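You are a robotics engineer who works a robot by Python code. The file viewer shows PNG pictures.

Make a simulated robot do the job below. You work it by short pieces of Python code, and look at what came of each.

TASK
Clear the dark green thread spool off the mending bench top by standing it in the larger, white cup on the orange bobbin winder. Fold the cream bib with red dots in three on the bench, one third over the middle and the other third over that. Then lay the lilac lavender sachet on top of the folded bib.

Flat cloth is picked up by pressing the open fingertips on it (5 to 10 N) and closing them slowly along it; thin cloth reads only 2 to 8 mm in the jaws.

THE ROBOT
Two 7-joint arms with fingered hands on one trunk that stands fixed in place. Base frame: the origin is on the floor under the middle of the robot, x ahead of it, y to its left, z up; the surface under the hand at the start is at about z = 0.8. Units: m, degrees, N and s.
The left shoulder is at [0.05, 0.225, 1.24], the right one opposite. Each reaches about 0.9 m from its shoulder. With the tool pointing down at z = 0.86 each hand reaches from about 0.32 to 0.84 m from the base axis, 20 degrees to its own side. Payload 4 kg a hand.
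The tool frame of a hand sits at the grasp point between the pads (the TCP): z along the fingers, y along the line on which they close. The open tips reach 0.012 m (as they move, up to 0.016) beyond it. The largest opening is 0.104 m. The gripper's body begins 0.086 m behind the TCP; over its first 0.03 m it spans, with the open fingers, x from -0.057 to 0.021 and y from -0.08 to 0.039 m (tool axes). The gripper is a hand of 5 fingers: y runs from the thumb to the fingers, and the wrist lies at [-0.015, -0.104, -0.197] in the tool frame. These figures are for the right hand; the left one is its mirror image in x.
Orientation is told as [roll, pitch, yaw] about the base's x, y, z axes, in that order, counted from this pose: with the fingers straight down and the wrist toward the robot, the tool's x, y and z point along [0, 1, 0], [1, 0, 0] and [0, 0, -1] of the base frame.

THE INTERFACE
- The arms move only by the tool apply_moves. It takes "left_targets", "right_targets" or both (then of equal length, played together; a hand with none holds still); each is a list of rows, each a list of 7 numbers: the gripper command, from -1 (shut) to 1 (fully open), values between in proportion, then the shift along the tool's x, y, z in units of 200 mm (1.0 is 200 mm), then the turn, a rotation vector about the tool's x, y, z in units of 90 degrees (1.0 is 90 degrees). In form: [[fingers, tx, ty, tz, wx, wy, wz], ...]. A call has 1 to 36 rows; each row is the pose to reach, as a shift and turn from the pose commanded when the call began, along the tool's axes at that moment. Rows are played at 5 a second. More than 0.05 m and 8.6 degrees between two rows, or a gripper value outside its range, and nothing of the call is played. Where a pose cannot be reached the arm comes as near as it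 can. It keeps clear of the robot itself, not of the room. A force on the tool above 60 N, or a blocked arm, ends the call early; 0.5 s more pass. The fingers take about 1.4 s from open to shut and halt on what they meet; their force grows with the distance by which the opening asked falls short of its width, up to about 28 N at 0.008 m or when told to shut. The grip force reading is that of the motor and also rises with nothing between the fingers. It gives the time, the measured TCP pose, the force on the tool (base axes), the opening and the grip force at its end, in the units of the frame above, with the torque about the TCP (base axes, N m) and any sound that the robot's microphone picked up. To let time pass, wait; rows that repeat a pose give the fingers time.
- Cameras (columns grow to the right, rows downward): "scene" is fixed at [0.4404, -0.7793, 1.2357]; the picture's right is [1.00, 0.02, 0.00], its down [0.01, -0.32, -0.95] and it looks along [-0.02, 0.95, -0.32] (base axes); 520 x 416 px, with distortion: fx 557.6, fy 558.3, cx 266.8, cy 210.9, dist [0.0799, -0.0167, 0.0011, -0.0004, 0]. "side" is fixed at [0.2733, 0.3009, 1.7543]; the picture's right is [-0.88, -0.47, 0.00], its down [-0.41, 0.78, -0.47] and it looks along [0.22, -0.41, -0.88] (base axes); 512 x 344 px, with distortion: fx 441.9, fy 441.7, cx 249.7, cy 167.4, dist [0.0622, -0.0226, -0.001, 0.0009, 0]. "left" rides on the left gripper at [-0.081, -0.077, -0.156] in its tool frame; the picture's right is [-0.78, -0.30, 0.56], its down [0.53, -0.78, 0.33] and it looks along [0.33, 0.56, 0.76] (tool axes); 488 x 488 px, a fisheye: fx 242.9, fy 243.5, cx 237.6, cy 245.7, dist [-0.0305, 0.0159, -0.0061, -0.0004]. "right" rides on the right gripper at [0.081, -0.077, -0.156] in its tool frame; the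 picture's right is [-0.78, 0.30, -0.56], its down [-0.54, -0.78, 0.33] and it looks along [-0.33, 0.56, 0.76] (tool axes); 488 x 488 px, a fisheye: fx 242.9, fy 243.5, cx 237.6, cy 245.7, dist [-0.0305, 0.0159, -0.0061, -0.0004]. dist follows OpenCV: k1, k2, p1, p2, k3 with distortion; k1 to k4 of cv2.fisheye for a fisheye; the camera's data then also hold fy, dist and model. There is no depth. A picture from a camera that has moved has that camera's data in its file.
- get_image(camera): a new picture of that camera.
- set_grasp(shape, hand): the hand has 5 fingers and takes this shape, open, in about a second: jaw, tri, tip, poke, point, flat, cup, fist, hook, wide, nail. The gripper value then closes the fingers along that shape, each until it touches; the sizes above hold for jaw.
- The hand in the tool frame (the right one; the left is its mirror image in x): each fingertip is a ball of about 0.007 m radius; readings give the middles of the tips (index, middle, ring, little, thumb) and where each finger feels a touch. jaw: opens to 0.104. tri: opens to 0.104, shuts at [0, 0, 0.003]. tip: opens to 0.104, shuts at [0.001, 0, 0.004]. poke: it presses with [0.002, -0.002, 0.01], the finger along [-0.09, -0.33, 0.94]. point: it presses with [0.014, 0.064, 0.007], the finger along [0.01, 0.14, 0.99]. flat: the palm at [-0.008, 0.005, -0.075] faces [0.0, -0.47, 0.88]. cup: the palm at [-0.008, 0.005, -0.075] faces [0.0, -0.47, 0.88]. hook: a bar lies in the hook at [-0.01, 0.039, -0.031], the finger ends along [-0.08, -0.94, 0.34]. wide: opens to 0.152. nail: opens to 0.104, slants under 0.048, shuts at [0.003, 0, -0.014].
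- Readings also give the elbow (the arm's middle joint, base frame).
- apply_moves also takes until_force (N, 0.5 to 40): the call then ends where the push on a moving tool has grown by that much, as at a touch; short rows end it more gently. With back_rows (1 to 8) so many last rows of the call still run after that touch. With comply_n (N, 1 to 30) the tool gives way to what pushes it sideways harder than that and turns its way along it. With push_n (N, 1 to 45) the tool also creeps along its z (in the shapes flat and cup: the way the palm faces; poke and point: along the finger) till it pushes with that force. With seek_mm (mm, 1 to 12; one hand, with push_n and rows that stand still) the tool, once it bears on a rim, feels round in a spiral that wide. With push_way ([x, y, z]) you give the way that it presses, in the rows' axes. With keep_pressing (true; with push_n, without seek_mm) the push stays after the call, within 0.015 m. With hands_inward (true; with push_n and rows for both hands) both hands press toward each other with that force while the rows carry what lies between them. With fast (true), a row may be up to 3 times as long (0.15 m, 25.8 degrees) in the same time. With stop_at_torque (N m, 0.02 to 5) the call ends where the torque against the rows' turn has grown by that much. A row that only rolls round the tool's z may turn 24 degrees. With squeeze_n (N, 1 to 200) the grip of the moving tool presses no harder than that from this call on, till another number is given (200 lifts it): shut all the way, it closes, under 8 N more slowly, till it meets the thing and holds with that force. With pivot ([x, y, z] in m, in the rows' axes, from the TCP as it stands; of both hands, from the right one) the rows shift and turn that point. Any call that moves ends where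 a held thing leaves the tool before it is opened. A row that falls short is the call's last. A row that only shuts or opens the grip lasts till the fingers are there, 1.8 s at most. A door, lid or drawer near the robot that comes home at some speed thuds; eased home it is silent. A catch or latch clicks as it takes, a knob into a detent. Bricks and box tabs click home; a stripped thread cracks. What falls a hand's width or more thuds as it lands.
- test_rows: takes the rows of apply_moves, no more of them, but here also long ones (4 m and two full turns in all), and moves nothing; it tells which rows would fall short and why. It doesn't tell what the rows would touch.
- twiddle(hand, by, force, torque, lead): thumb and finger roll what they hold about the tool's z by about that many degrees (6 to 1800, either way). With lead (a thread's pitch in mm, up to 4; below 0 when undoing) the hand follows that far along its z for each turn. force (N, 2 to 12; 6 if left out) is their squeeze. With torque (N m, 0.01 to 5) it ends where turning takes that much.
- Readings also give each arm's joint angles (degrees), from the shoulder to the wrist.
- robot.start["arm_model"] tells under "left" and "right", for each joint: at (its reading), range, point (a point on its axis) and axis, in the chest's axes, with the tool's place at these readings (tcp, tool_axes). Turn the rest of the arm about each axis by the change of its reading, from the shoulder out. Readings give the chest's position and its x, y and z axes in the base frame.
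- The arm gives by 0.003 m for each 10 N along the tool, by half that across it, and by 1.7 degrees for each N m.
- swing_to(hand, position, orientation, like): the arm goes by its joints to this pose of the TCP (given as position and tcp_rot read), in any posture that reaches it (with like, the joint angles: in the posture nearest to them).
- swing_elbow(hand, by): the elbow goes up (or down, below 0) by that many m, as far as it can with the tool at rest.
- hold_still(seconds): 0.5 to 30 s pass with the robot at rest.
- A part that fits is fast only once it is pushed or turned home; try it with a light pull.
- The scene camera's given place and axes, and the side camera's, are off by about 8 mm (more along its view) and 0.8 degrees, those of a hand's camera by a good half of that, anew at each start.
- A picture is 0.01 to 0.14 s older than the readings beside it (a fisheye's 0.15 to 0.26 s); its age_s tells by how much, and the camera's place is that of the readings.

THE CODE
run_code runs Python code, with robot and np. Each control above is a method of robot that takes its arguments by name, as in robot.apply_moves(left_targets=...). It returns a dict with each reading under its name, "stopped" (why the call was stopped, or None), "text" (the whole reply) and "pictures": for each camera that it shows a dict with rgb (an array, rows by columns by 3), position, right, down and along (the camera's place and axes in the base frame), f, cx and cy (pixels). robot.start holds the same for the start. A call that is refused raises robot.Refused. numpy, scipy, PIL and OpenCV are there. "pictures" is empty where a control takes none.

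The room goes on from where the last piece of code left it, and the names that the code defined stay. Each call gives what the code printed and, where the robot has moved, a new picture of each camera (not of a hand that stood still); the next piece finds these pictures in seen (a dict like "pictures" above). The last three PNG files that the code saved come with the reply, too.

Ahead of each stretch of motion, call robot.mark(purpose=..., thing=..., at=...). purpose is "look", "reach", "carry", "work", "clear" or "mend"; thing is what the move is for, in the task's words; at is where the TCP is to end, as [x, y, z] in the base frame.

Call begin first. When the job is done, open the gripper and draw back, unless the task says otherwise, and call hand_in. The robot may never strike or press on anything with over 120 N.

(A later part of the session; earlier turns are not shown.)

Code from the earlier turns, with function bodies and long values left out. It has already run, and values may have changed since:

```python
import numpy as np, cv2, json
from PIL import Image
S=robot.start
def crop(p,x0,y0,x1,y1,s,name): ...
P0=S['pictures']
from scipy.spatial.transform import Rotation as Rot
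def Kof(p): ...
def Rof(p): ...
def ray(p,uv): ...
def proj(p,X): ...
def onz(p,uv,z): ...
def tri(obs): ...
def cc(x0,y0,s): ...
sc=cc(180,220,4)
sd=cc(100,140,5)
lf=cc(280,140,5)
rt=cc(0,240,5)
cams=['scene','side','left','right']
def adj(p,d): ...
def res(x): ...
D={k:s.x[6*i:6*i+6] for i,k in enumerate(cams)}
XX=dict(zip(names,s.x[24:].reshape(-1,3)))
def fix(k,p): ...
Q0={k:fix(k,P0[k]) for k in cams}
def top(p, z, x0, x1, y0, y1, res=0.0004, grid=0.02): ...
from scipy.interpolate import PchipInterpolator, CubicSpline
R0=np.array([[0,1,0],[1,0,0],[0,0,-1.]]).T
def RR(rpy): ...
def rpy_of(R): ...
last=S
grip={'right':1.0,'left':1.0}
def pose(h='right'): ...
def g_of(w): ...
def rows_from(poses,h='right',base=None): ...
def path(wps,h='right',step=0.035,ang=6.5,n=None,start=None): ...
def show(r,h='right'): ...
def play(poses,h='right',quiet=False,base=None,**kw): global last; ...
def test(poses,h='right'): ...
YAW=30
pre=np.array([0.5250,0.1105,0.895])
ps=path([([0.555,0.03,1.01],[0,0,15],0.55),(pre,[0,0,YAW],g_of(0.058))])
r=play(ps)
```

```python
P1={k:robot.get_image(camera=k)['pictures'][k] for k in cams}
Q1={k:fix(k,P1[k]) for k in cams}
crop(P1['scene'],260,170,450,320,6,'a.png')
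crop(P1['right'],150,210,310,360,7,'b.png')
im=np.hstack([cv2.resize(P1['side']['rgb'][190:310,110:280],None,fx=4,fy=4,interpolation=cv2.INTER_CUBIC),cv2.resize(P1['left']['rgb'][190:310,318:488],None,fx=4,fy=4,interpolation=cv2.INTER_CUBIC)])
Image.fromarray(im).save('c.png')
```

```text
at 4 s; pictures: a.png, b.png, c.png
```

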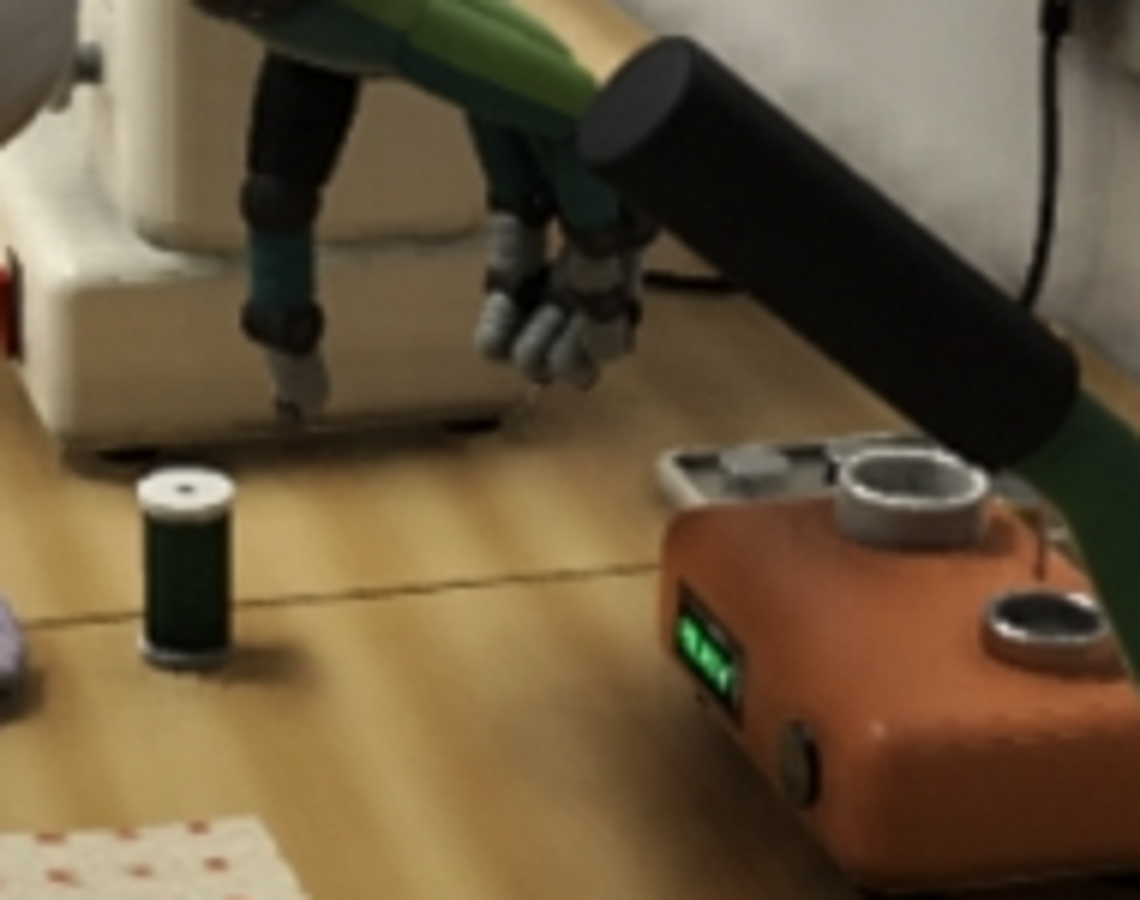

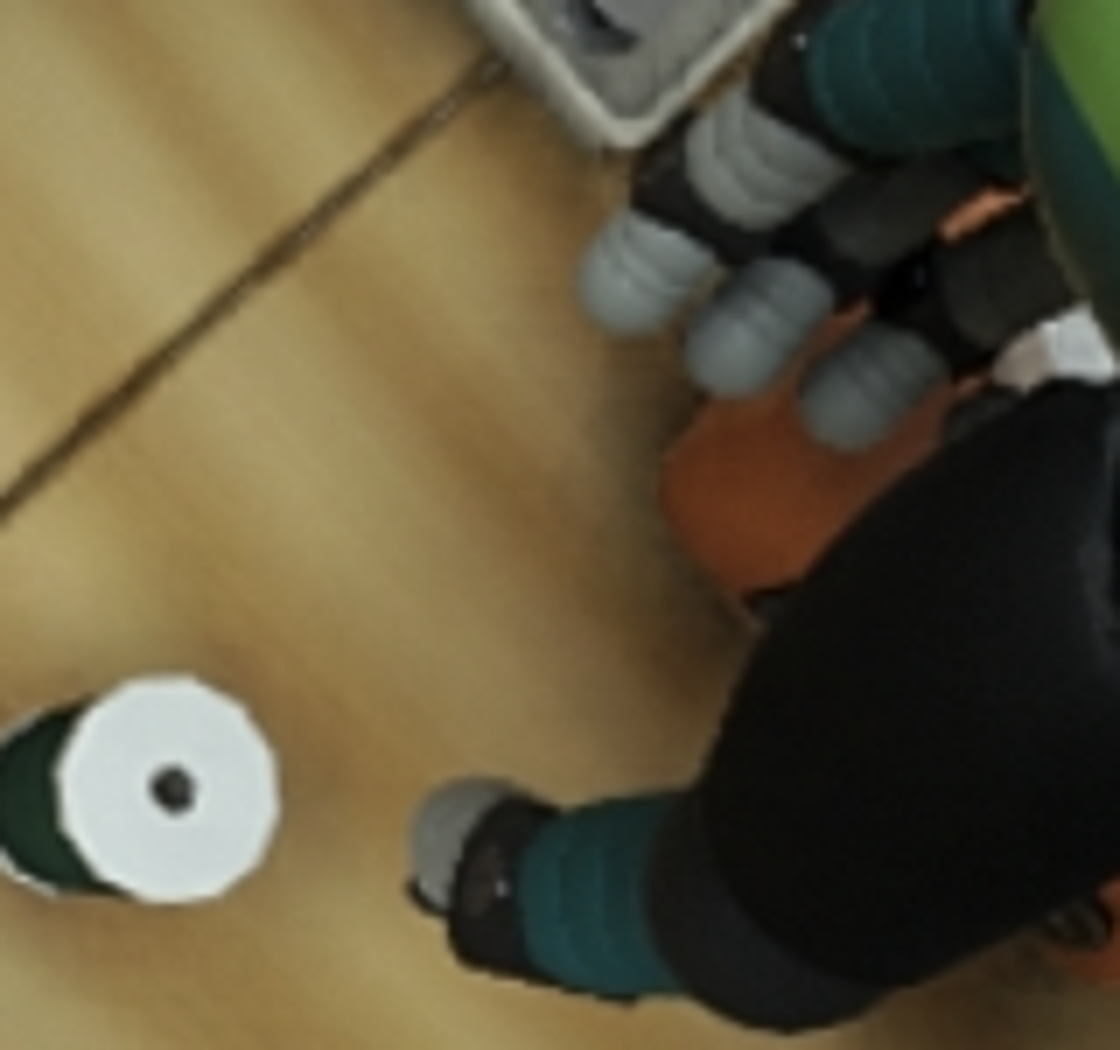

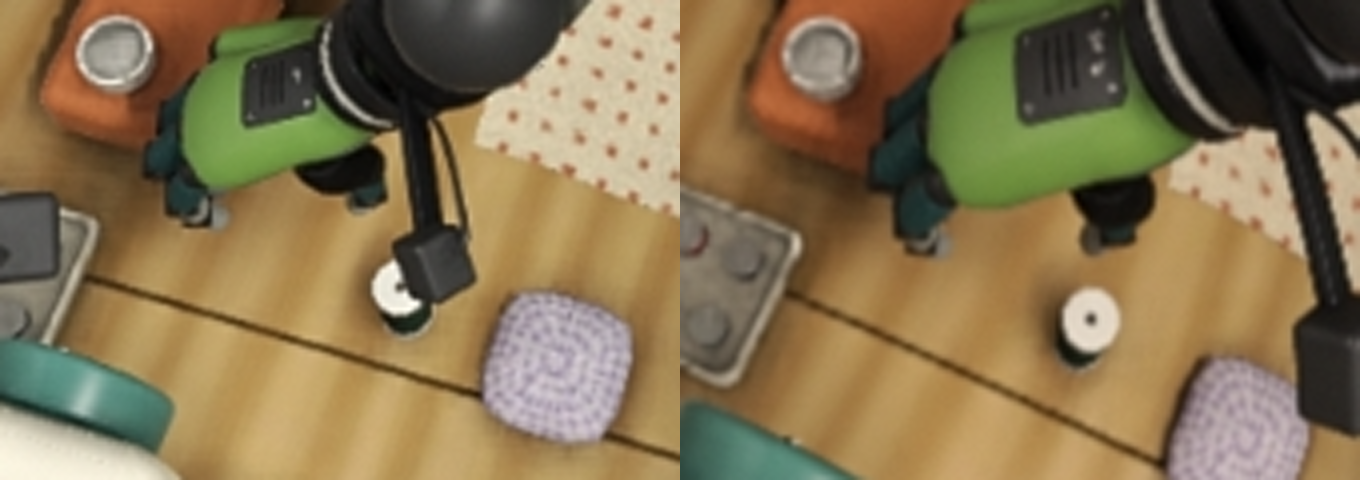

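```python
a=cc(260,170,6); b=cc(150,210,7); c1=cc(110,190,4); c2=cc(318,190,4)
obs=[(Q1['scene'],a(186,488)),(Q1['right'],b(173,789)),(Q1['side'],c1(400,288)),(Q1['left'],c2(1091-680,319))]
print(tri(obs)); print(onz(Q1['right'],b(173,789),.8516))
p,R=pose()
tips=np.array(last['right_fingertips'])@R.T+p
for k,f in [('right',lambda u:(u+.5-np.array([150,210]))*7),('scene',lambda u:(u+.5-np.array([260,170]))*6),('side',lambda u:(u+.5-np.array([110,190]))*4),('left',lambda u:(u+.5-np.array([318,190]))*4+[680,0])]:
    print(k,f(proj(Q1[k],tips)).round(0).tolist())
crop(P1['right'],110,380,300,488,6,'a.png')
print([(n,((proj(Q1['right'],XX[n])+.5-[110,380])*6).round()) for n in ['bFL','bFR','d1','d2','d3']])
```

```text
(array([0.4709, 0.1173, 0.8533]), [array([ 5.3, -0.8]), array([-10.6,   5.3]), array([-3.3, -2.9]), array([3.4, 2.7])])
[0.4821 0.1155 0.8516]
right [[644.0, 320.0], [743.0, 386.0], [855.0, 431.0], [988.0, 468.0], [489.0, 879.0]]
scene [[499.0, 340.0], [536.0, 359.0], [575.0, 362.0], [604.0, 339.0], [301.0, 391.0]]
side [[225.0, 210.0], [226.0, 179.0], [223.0, 146.0], [223.0, 113.0], [367.0, 195.0]]
left [[947.0, 236.0], [948.0, 199.0], [946.0, 161.0], [948.0, 120.0], [1103.0, 232.0]]
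[('bFL', array([584.,  95.])), ('bFR', array([1042.,  413.])), ('d1', array([973., 437.])), ('d2', array([620., 216.])), ('d3', array([781., 504.]))]
at 4 s; pictures: a.png
```

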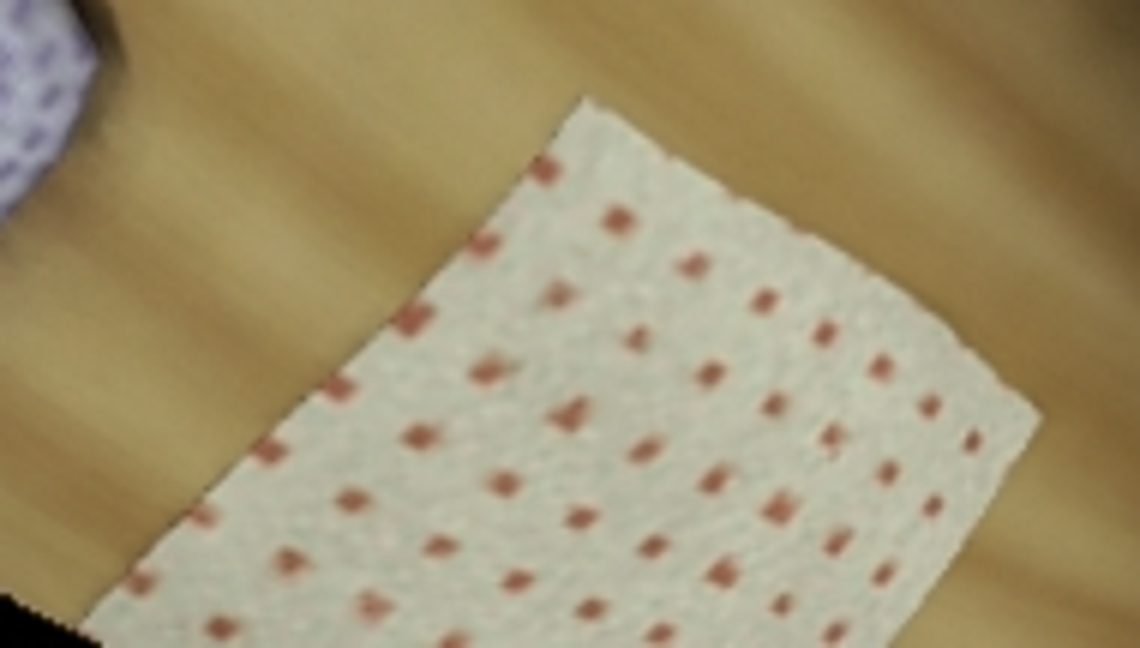

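```python
def grab(ks=cams):
    out={}
    for k in ks:
        r=robot.get_image(camera=k); out[k]=fix(k,r['pictures'][k]); out[k]['t']=r.get('time_s')
    return out
Qa=grab(); Q2=grab()
print([(k,Qa[k]['t'],Q2[k]['t']) for k in cams])
def sub(p,x0,y0,x1,y1,s): return cv2.resize(p['rgb'][y0:y1,x0:x1],None,fx=s,fy=s,interpolation=cv2.INTER_CUBIC)
Image.fromarray(np.vstack([np.hstack([sub(Q['scene'],230,220,330,300,5),sub(Q['right'],110,280,210,360,5),sub(Q['left'],380,240,480,320,5)]) for Q in (Qa,Q2)])).save('a.png')
```

```text
[('scene', None, None), ('side', None, None), ('left', None, None), ('right', None, None)]
at 4 s; pictures: a.png
```

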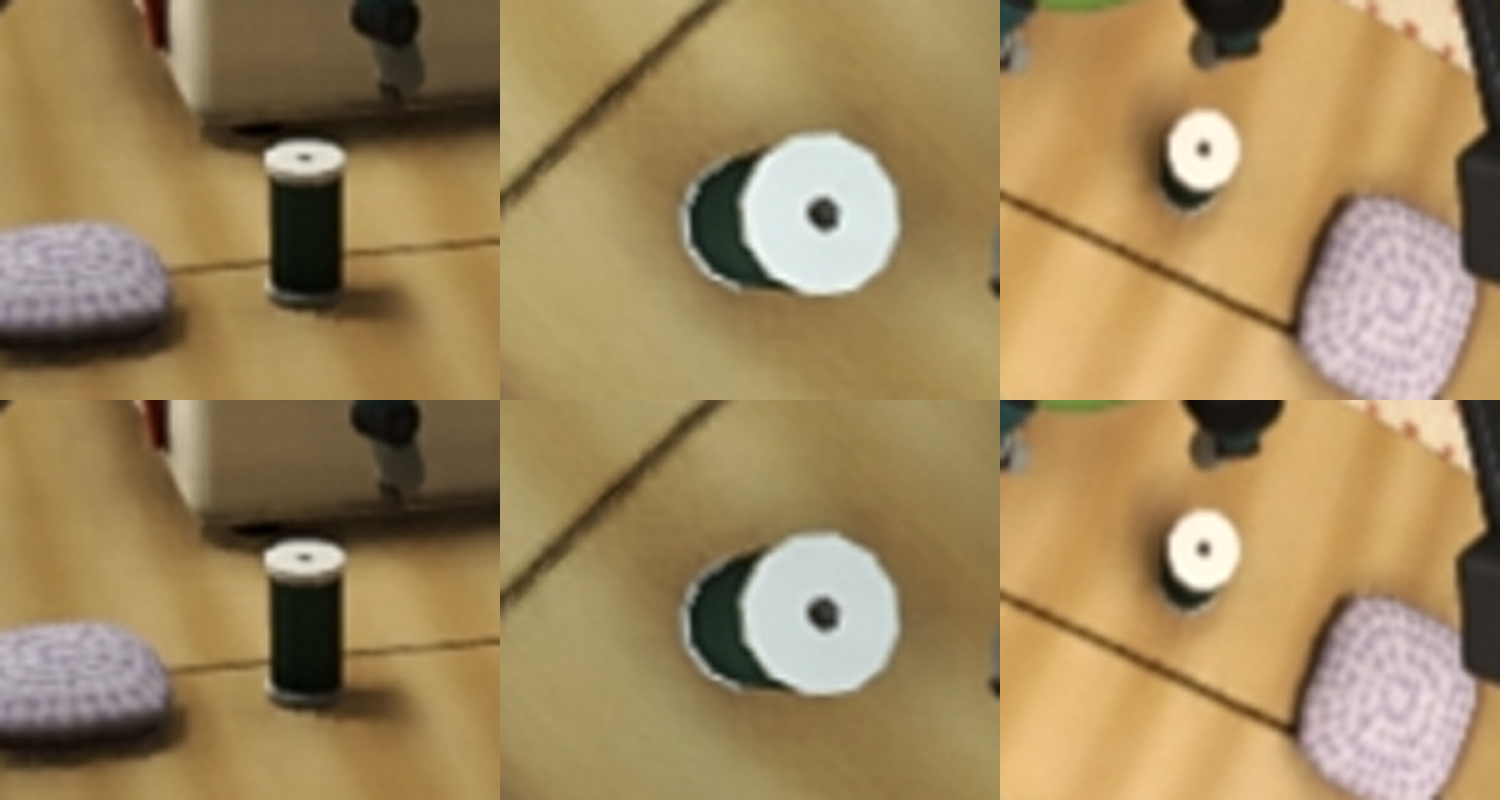

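```python
last=robot.hold_still(seconds=0.5); print(last['time_s'])
Q2=grab()
print([(k,Q2[k]['age_s']) for k in cams])
Image.fromarray(np.hstack([sub(Q2['scene'],230,220,330,300,5),sub(Q2['right'],100,290,200,370,5),sub(Q2['left'],380,240,480,320,5)])).save('a.png')
```

```text
4.6
[('scene', 0.092), ('side', 0.041), ('left', 0.245), ('right', 0.258)]
at 5 s; pictures: scene, side, a.png
```

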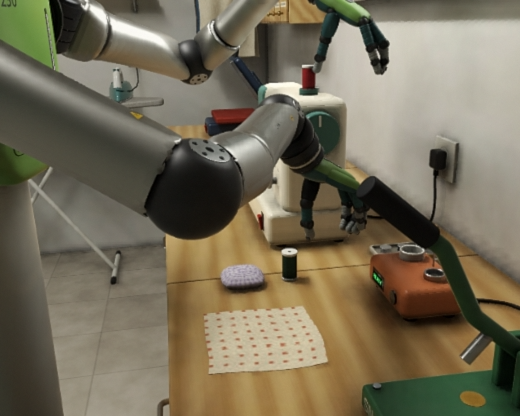

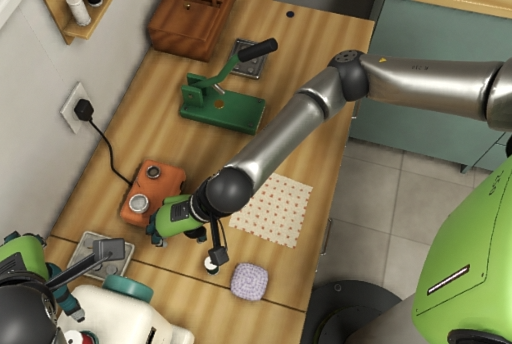

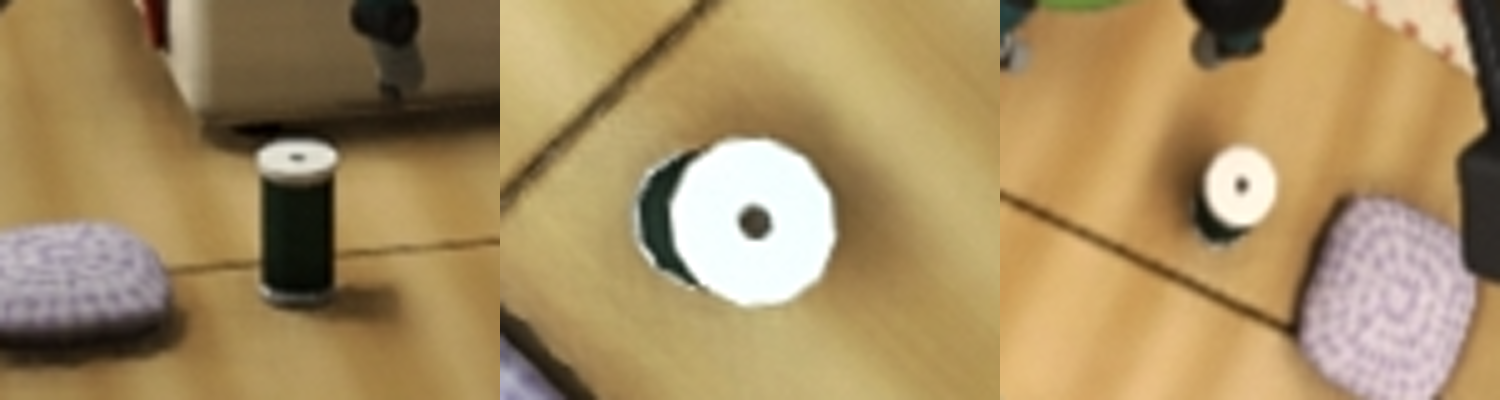

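```python
obs=[(Q2['scene'],cc(230,220,5)(297,157)),(Q2['right'],cc(100,290,5)(255,222)),(Q2['left'],cc(380,240,5)(241,185))]
print(tri(obs)); print([onz(p,uv,.8516) for p,uv in obs])
Image.fromarray(top(Q2['right'],0.815,0.32,0.52,0.03,0.2,0.0003,0.01)).save('a.png')
```

```text
(array([0.4593, 0.1182, 0.8511]), [array([0.2, 0.1]), array([-0.6, -0.9]), array([ 0.4, -0.3])])
[array([0.4589, 0.1174, 0.8516]), array([0.4591, 0.1174, 0.8516]), array([0.4597, 0.1192, 0.8516])]
at 5 s; pictures: a.png
```

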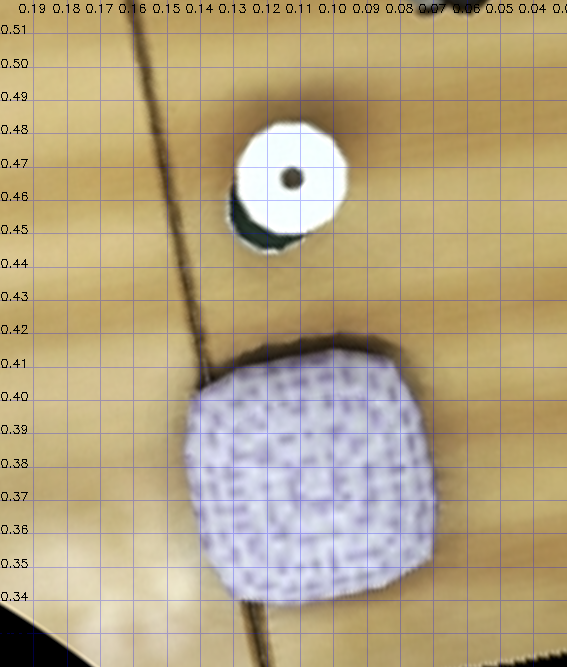

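```python
G=np.array([0.4580,0.1197,0.839])
robot.mark(purpose='reach',thing='dark green thread spool',at=G.tolist())
ps=path([(G+[0.004,0,0.043],[0,0,YAW],g_of(0.058)),(G+[0,0,0.02],[0,0,YAW],g_of(0.056)),(G,[0,0,YAW],g_of(0.054))],step=0.022)
r=play(ps)
Q3=grab(['right','scene'])
Image.fromarray(np.hstack([sub(Q3['scene'],240,200,350,310,6),sub(Q3['right'],180,220,290,330,6)])).save('a.png')
```

```text
t 6.6 stopped None
  position [0.4578, 0.1203, 0.8413]
  tcp_rot [0.1, -0.2, 30.4]
  contact_force [0.0, 0.1, 0.0]
  moment [-0.05, 0.03, -0.02]
  gripper_width 0.0535
  grip_force 0.1
  fingertips [[0.0062, 0.0339, 0.004], [-0.0101, 0.0343, 0.0039], [-0.0274, 0.0352, 0.001], [-0.0426, 0.0361, -0.0118], [0.0, -0.0349, 0.0034]]
  joint angles [55.6, 11.5, -87.3, 98.9, 24.0, -70.8, 61.3]
  elbow [0.3357, -0.2774, 1.0488]
at 7 s; pictures: scene, right, side, a.png
```

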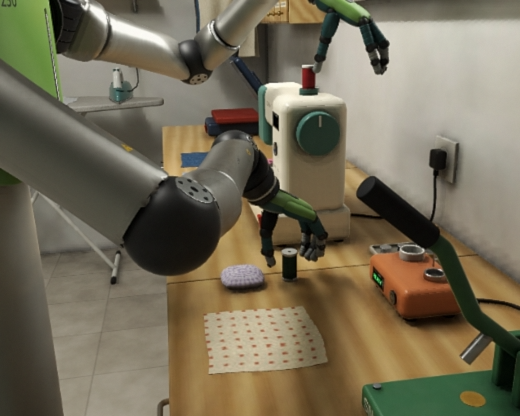

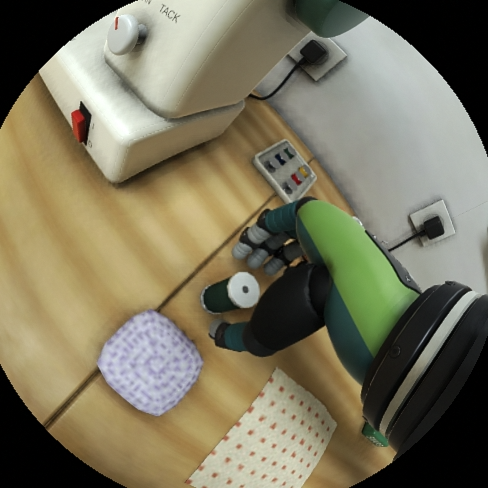

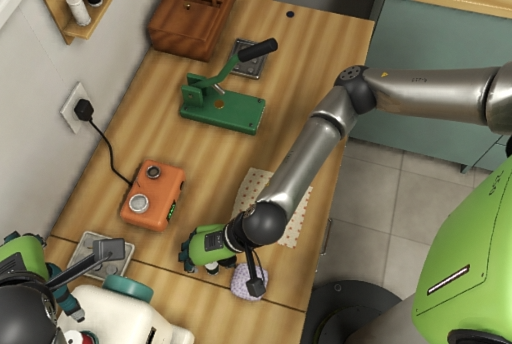

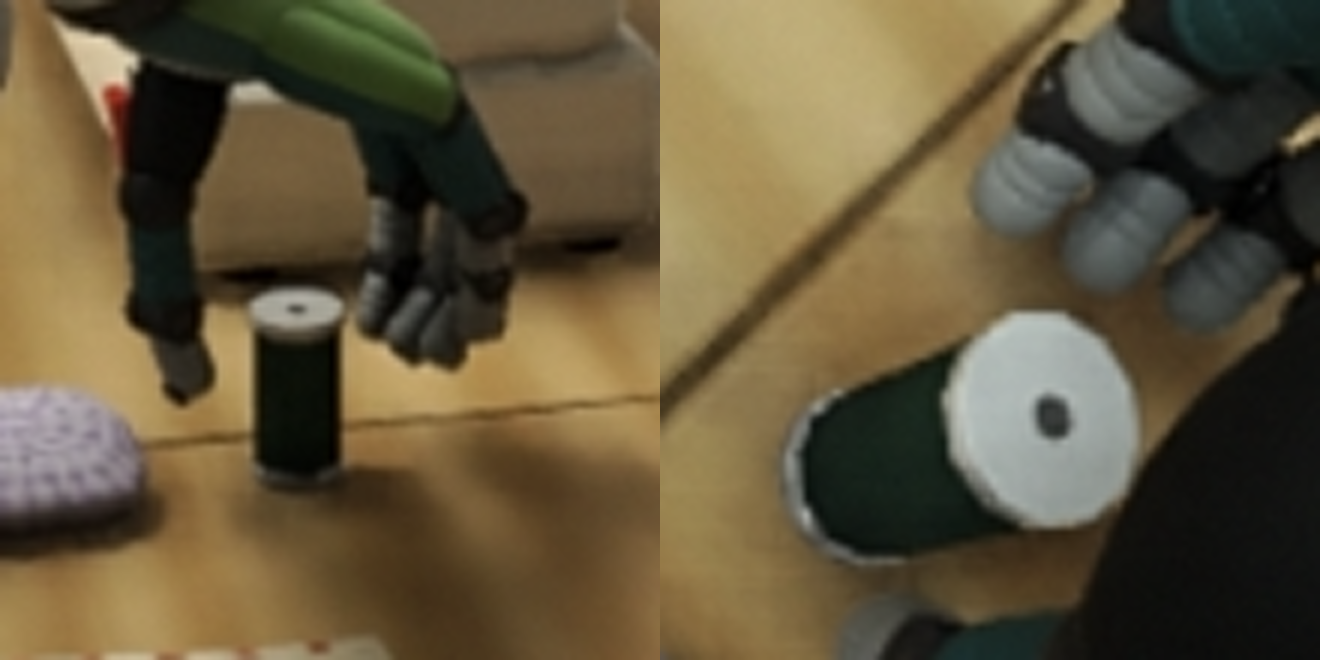

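```python
p,R=pose()
r=play([(p,R,-1)],squeeze_n=8)
print([l for l in r['text'].split('\n') if 'touch' in l or 'feel' in l])
Q4=grab(['right','scene'])
Image.fromarray(np.hstack([sub(Q4['scene'],240,200,350,310,6),sub(Q4['right'],180,220,290,330,6)])).save('a.png')
```

```text
t 8.8 stopped None
  position [0.4579, 0.1203, 0.8416]
  tcp_rot [0.1, -0.2, 30.3]
  contact_force [0.3, 0.1, 0.4]
  moment [0.04, -0.01, 0.0]
  gripper_width 0.021
  grip_force 5.8
  fingertips [[0.0061, 0.0144, 0.0044], [-0.0108, 0.0178, 0.0044], [-0.0271, 0.0108, 0.0], [-0.0432, 0.013, -0.0124], [-0.0001, -0.0206, 0.0034]]
  joint angles [55.6, 11.5, -87.3, 98.9, 24.0, -70.8, 61.4]
  elbow [0.3357, -0.2774, 1.0488]
  right_touch [[0.0037, 0.0105, 0.0045], [-0.0084, 0.0131, 0.004], None, None, [0.0005, -0.0137, 0.0031]]
['right_touch: [[0.0037, 0.0105, 0.0045], [-0.0084, 0.0131, 0.004], -, -, [0.0005, -0.0137, 0.0031]]']
at 9 s; pictures: scene, right, side, a.png
```

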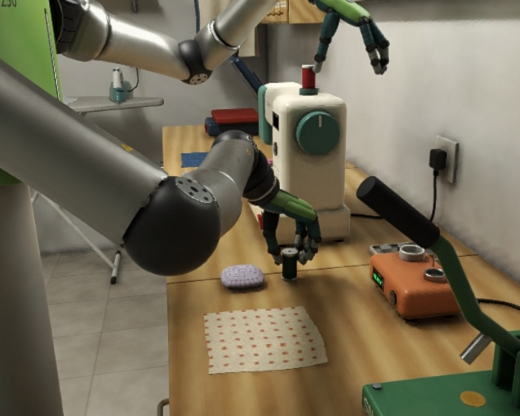

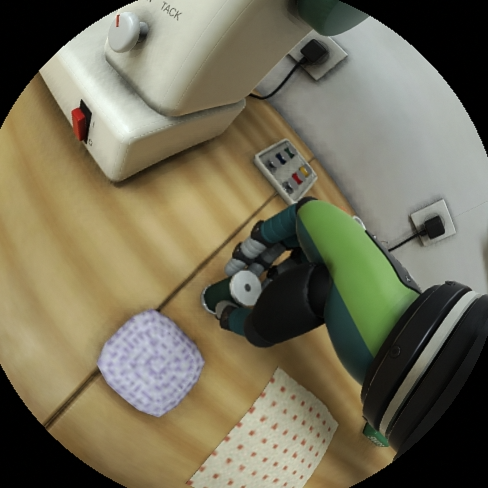

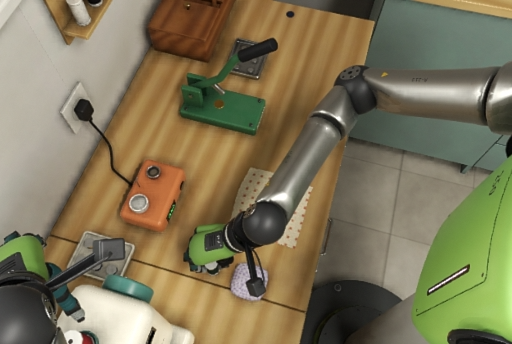

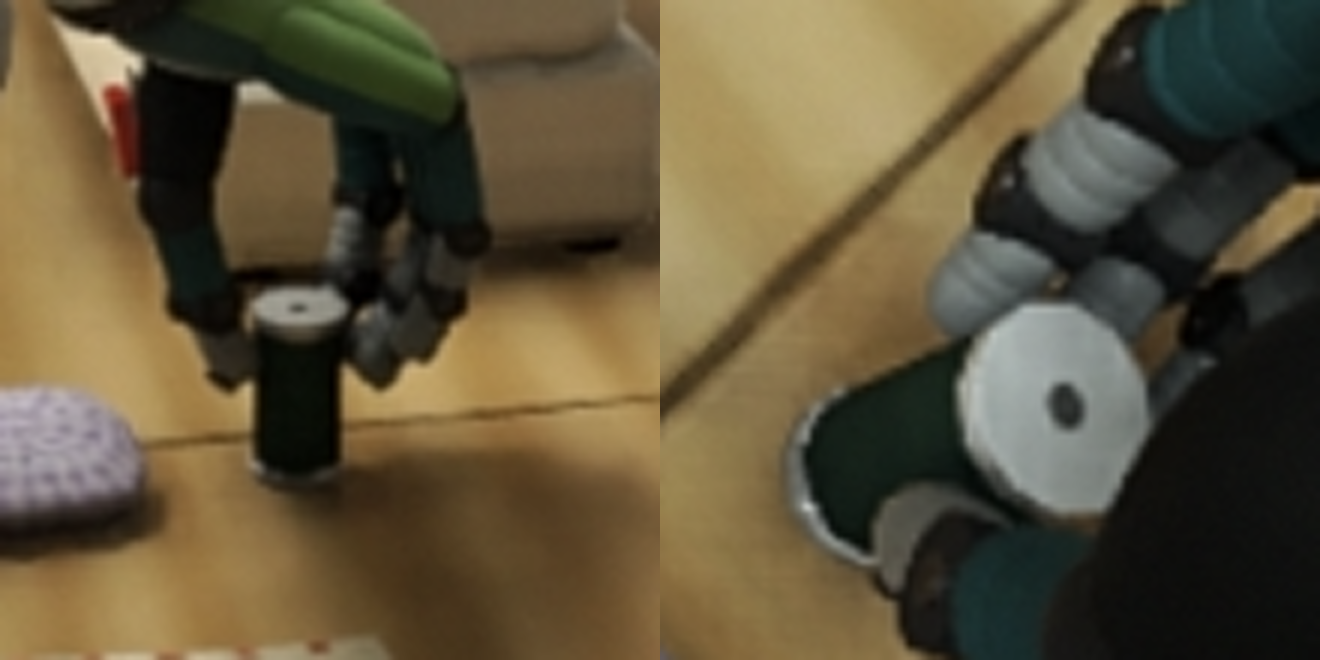

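```python
C=np.array([0.659,0.0836,0.899])
robot.mark(purpose='carry',thing='dark green thread spool',at=C.tolist())
o=[0,0,YAW]
ps=path([([0.461,0.120,0.875],o,-1),([0.55,0.105,0.935],o,-1),([0.648,0.086,0.934],o,-1),(C+[0,0,0.021],o,-1)],step=0.03)
r=play(ps)
Q5=grab()
Image.fromarray(np.hstack([sub(Q5['scene'],360,180,470,290,6),sub(Q5['right'],160,220,290,330,6)])).save('a.png')
Image.fromarray(np.hstack([sub(Q5['side'],90,150,200,260,6),sub(Q5['left'],300,150,410,260,6)])).save('b.png')
```

```text
t 11.8 stopped None
  position [0.6575, 0.0813, 0.9198]
  tcp_rot [0.1, -0.3, 29.8]
  contact_force [-1.3, 0.5, -0.5]
  moment [0.03, 0.0, -0.03]
  gripper_width 0.0177
  grip_force 6.0
  fingertips [[0.0061, 0.0144, 0.0044], [-0.0102, 0.0181, 0.0038], [-0.0271, 0.0108, 0.0], [-0.0429, 0.0121, -0.0115], [0.0013, -0.0205, 0.003]]
  joint angles [68.9, 7.3, -76.7, 66.8, 48.0, -58.2, 32.2]
  elbow [0.3789, -0.2484, 1.1208]
  right_touch [[0.0033, 0.0108, 0.0043], [-0.008, 0.0131, 0.0041], None, None, [-0.0004, -0.0136, 0.0024]]
at 12 s; pictures: scene, right, side, a.png, b.png
```

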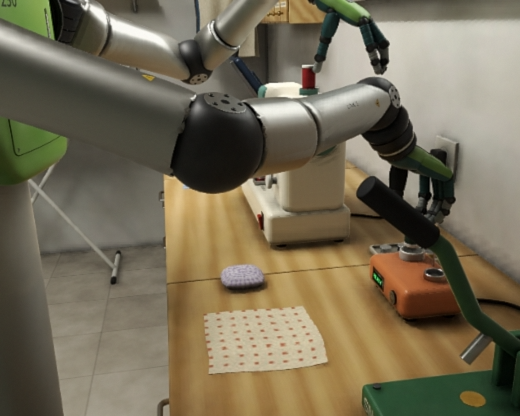

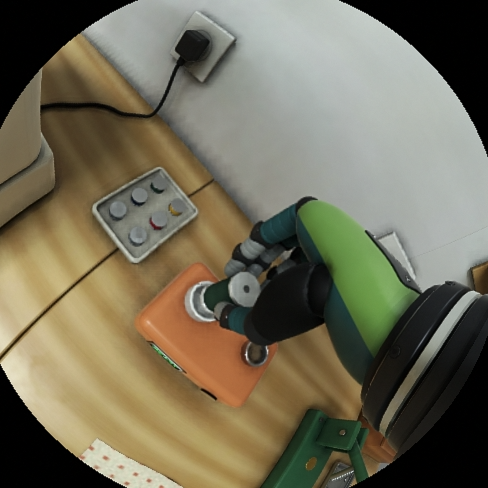

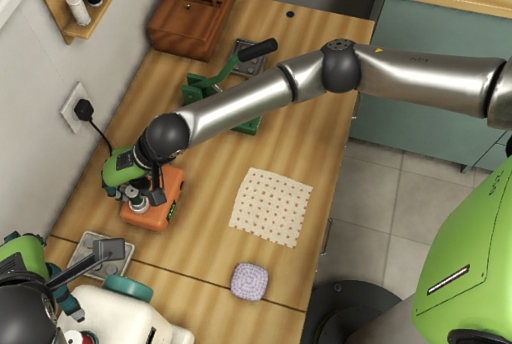

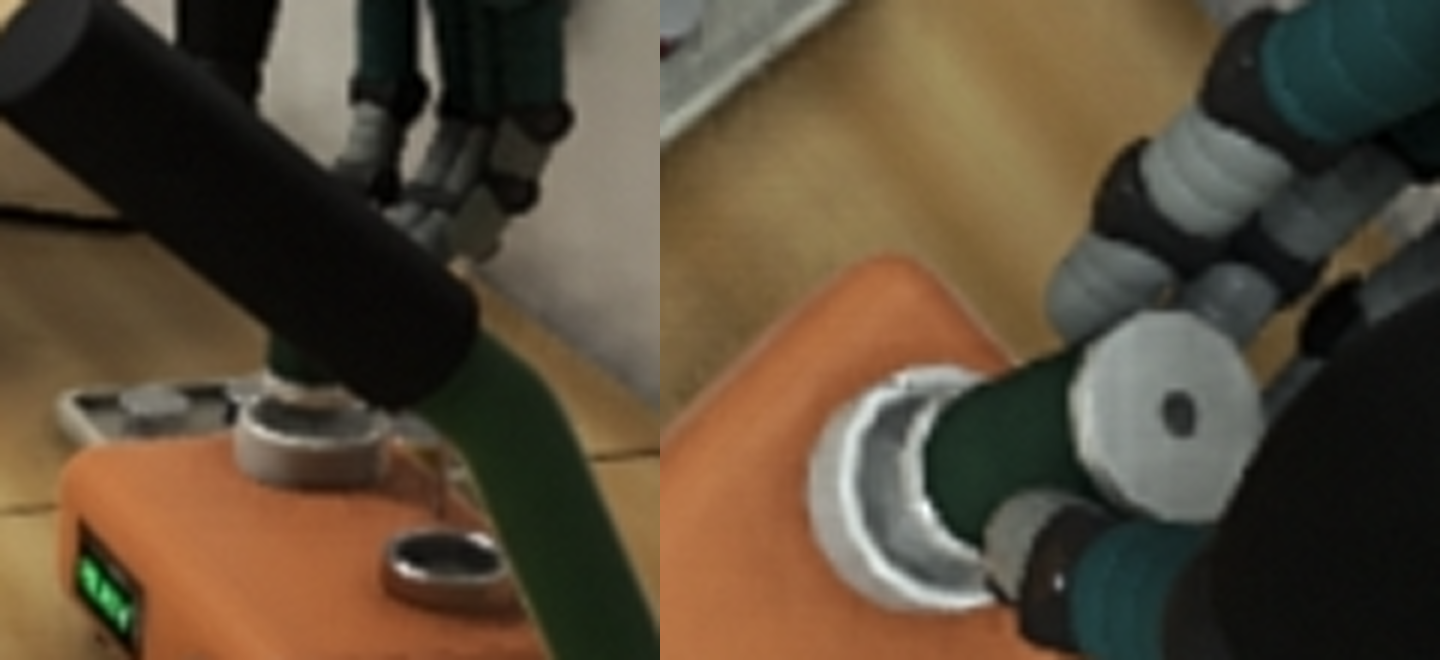

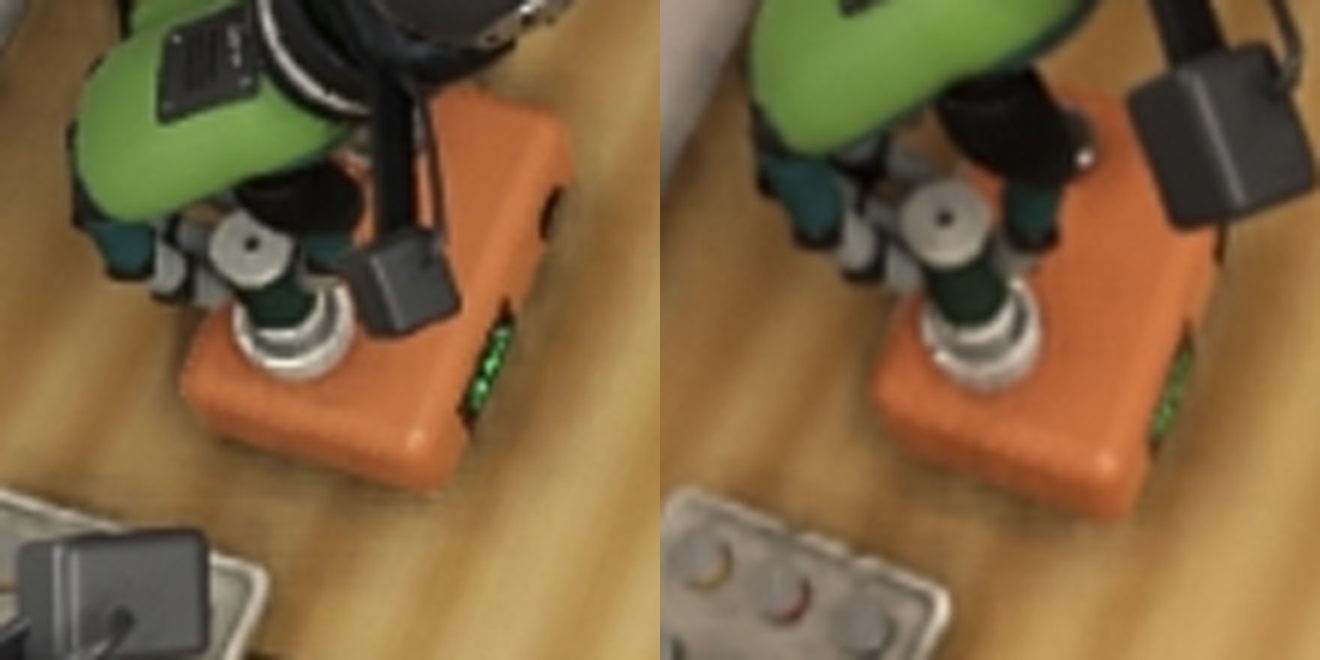

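```python
st,e=tri([(Q5['right'],cc(160,220,6)(1178-660,413)),(Q5['side'],cc(90,150,6)(251,244)),(Q5['left'],cc(300,150,6)(944-660,217))]); print(st,e)
def circ(c,r,n=40): a=np.linspace(0,2*np.pi,n); return np.array(c)+r*np.stack([np.cos(a),np.sin(a),0*a],1)
def ovl(p,x0,y0,x1,y1,s,curves):
    im=sub(p,x0,y0,x1,y1,s).copy()
    for X,col in curves:
        for u in np.atleast_2d(proj(p,X)): cv2.circle(im,tuple(int(round(v)) for v in (u+.5-[x0,y0])*s-.5),2,col,-1)
    return im
cup=XX['cup']; sb=st-[0,0,0.0515]
cv=[(circ(cup,.021),(255,0,0)),(circ(cup,.017),(255,0,0)),(circ(sb,.0145),(0,128,255)),(circ(st,.0145),(0,255,0))]
Image.fromarray(np.vstack([np.hstack([ovl(Q5['right'],178,272,238,332,12,cv),ovl(Q5['scene'],390,228,435,273,16,cv)]),np.hstack([ovl(Q5['side'],115,178,160,223,16,cv),ovl(Q5['left'],330,175,375,220,16,cv)])])).save('a.png')
```

```text
[0.6607 0.0815 0.9305] [array([ 0.4, -0.2]), array([ 0. , -0.1]), array([0.1, 0.3])]
at 12 s; pictures: a.png
```

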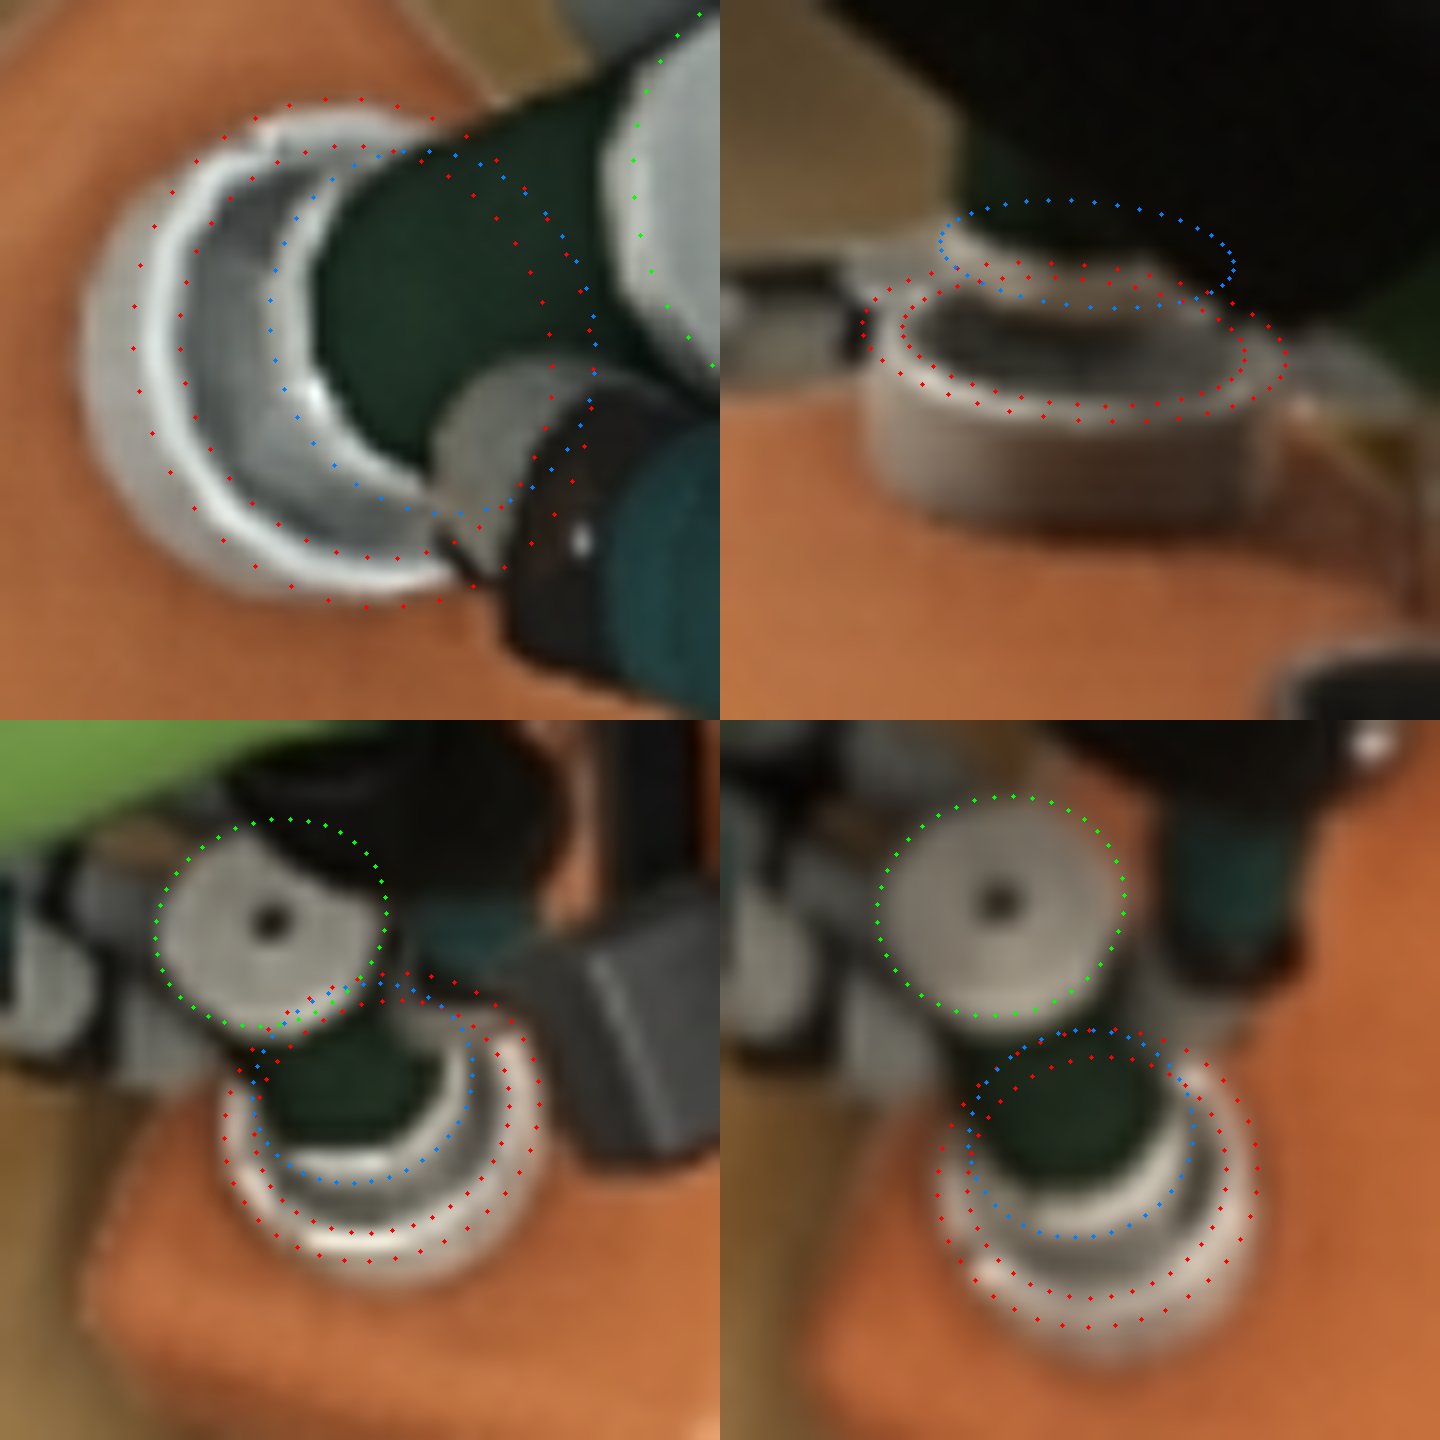

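```python
p,R=pose()
robot.mark(purpose='carry',thing='dark green thread spool',at=(p+[-0.0007,0.0006,-0.023]).tolist())
dz=[.004,.008,.012,.016,.019,.0215,.0235,.0255,.027]
r=play([(p+[-0.0007,0.0006,-d],R,-1) for d in dz],until_force=2.5)
Q6=grab()
def quad(Q,cv=[]): Image.fromarray(np.vstack([np.hstack([ovl(Q['right'],178,262,268,332,8,cv),ovl(Q['scene'],385,220,445,267,12,cv)[:560]]),np.hstack([ovl(Q['side'],110,170,170,223,12,cv),ovl(Q['left'],325,170,385,223,12,cv)])])).save('a.png')
quad(Q6)
```

```text
t 13.8 stopped stopped in row 8 (right hand): the force on the tool changed by as much as was asked; the commanded pose now lies on the row's line, as far along as the tool got
  position [0.6569, 0.0825, 0.9005]
  tcp_rot [0.1, -0.3, 29.8]
  contact_force [-0.3, 0.4, 0.4]
  moment [0.01, 0.04, -0.01]
  gripper_width 0.0186
  grip_force 7.7
  fingertips [[0.0061, 0.0144, 0.0044], [-0.0108, 0.0175, 0.0043], [-0.0271, 0.0108, 0.0], [-0.0429, 0.0121, -0.0115], [0.0013, -0.0205, 0.003]]
  joint angles [67.3, 6.7, -77.0, 65.3, 46.6, -56.4, 32.1]
  elbow [0.3727, -0.2467, 1.1113]
  right_touch [[0.003, 0.0112, 0.0041], [-0.0083, 0.0129, 0.0042], None, None, [0.0001, -0.0144, 0.003]]
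at 14 s; pictures: scene, right, side, a.png
```

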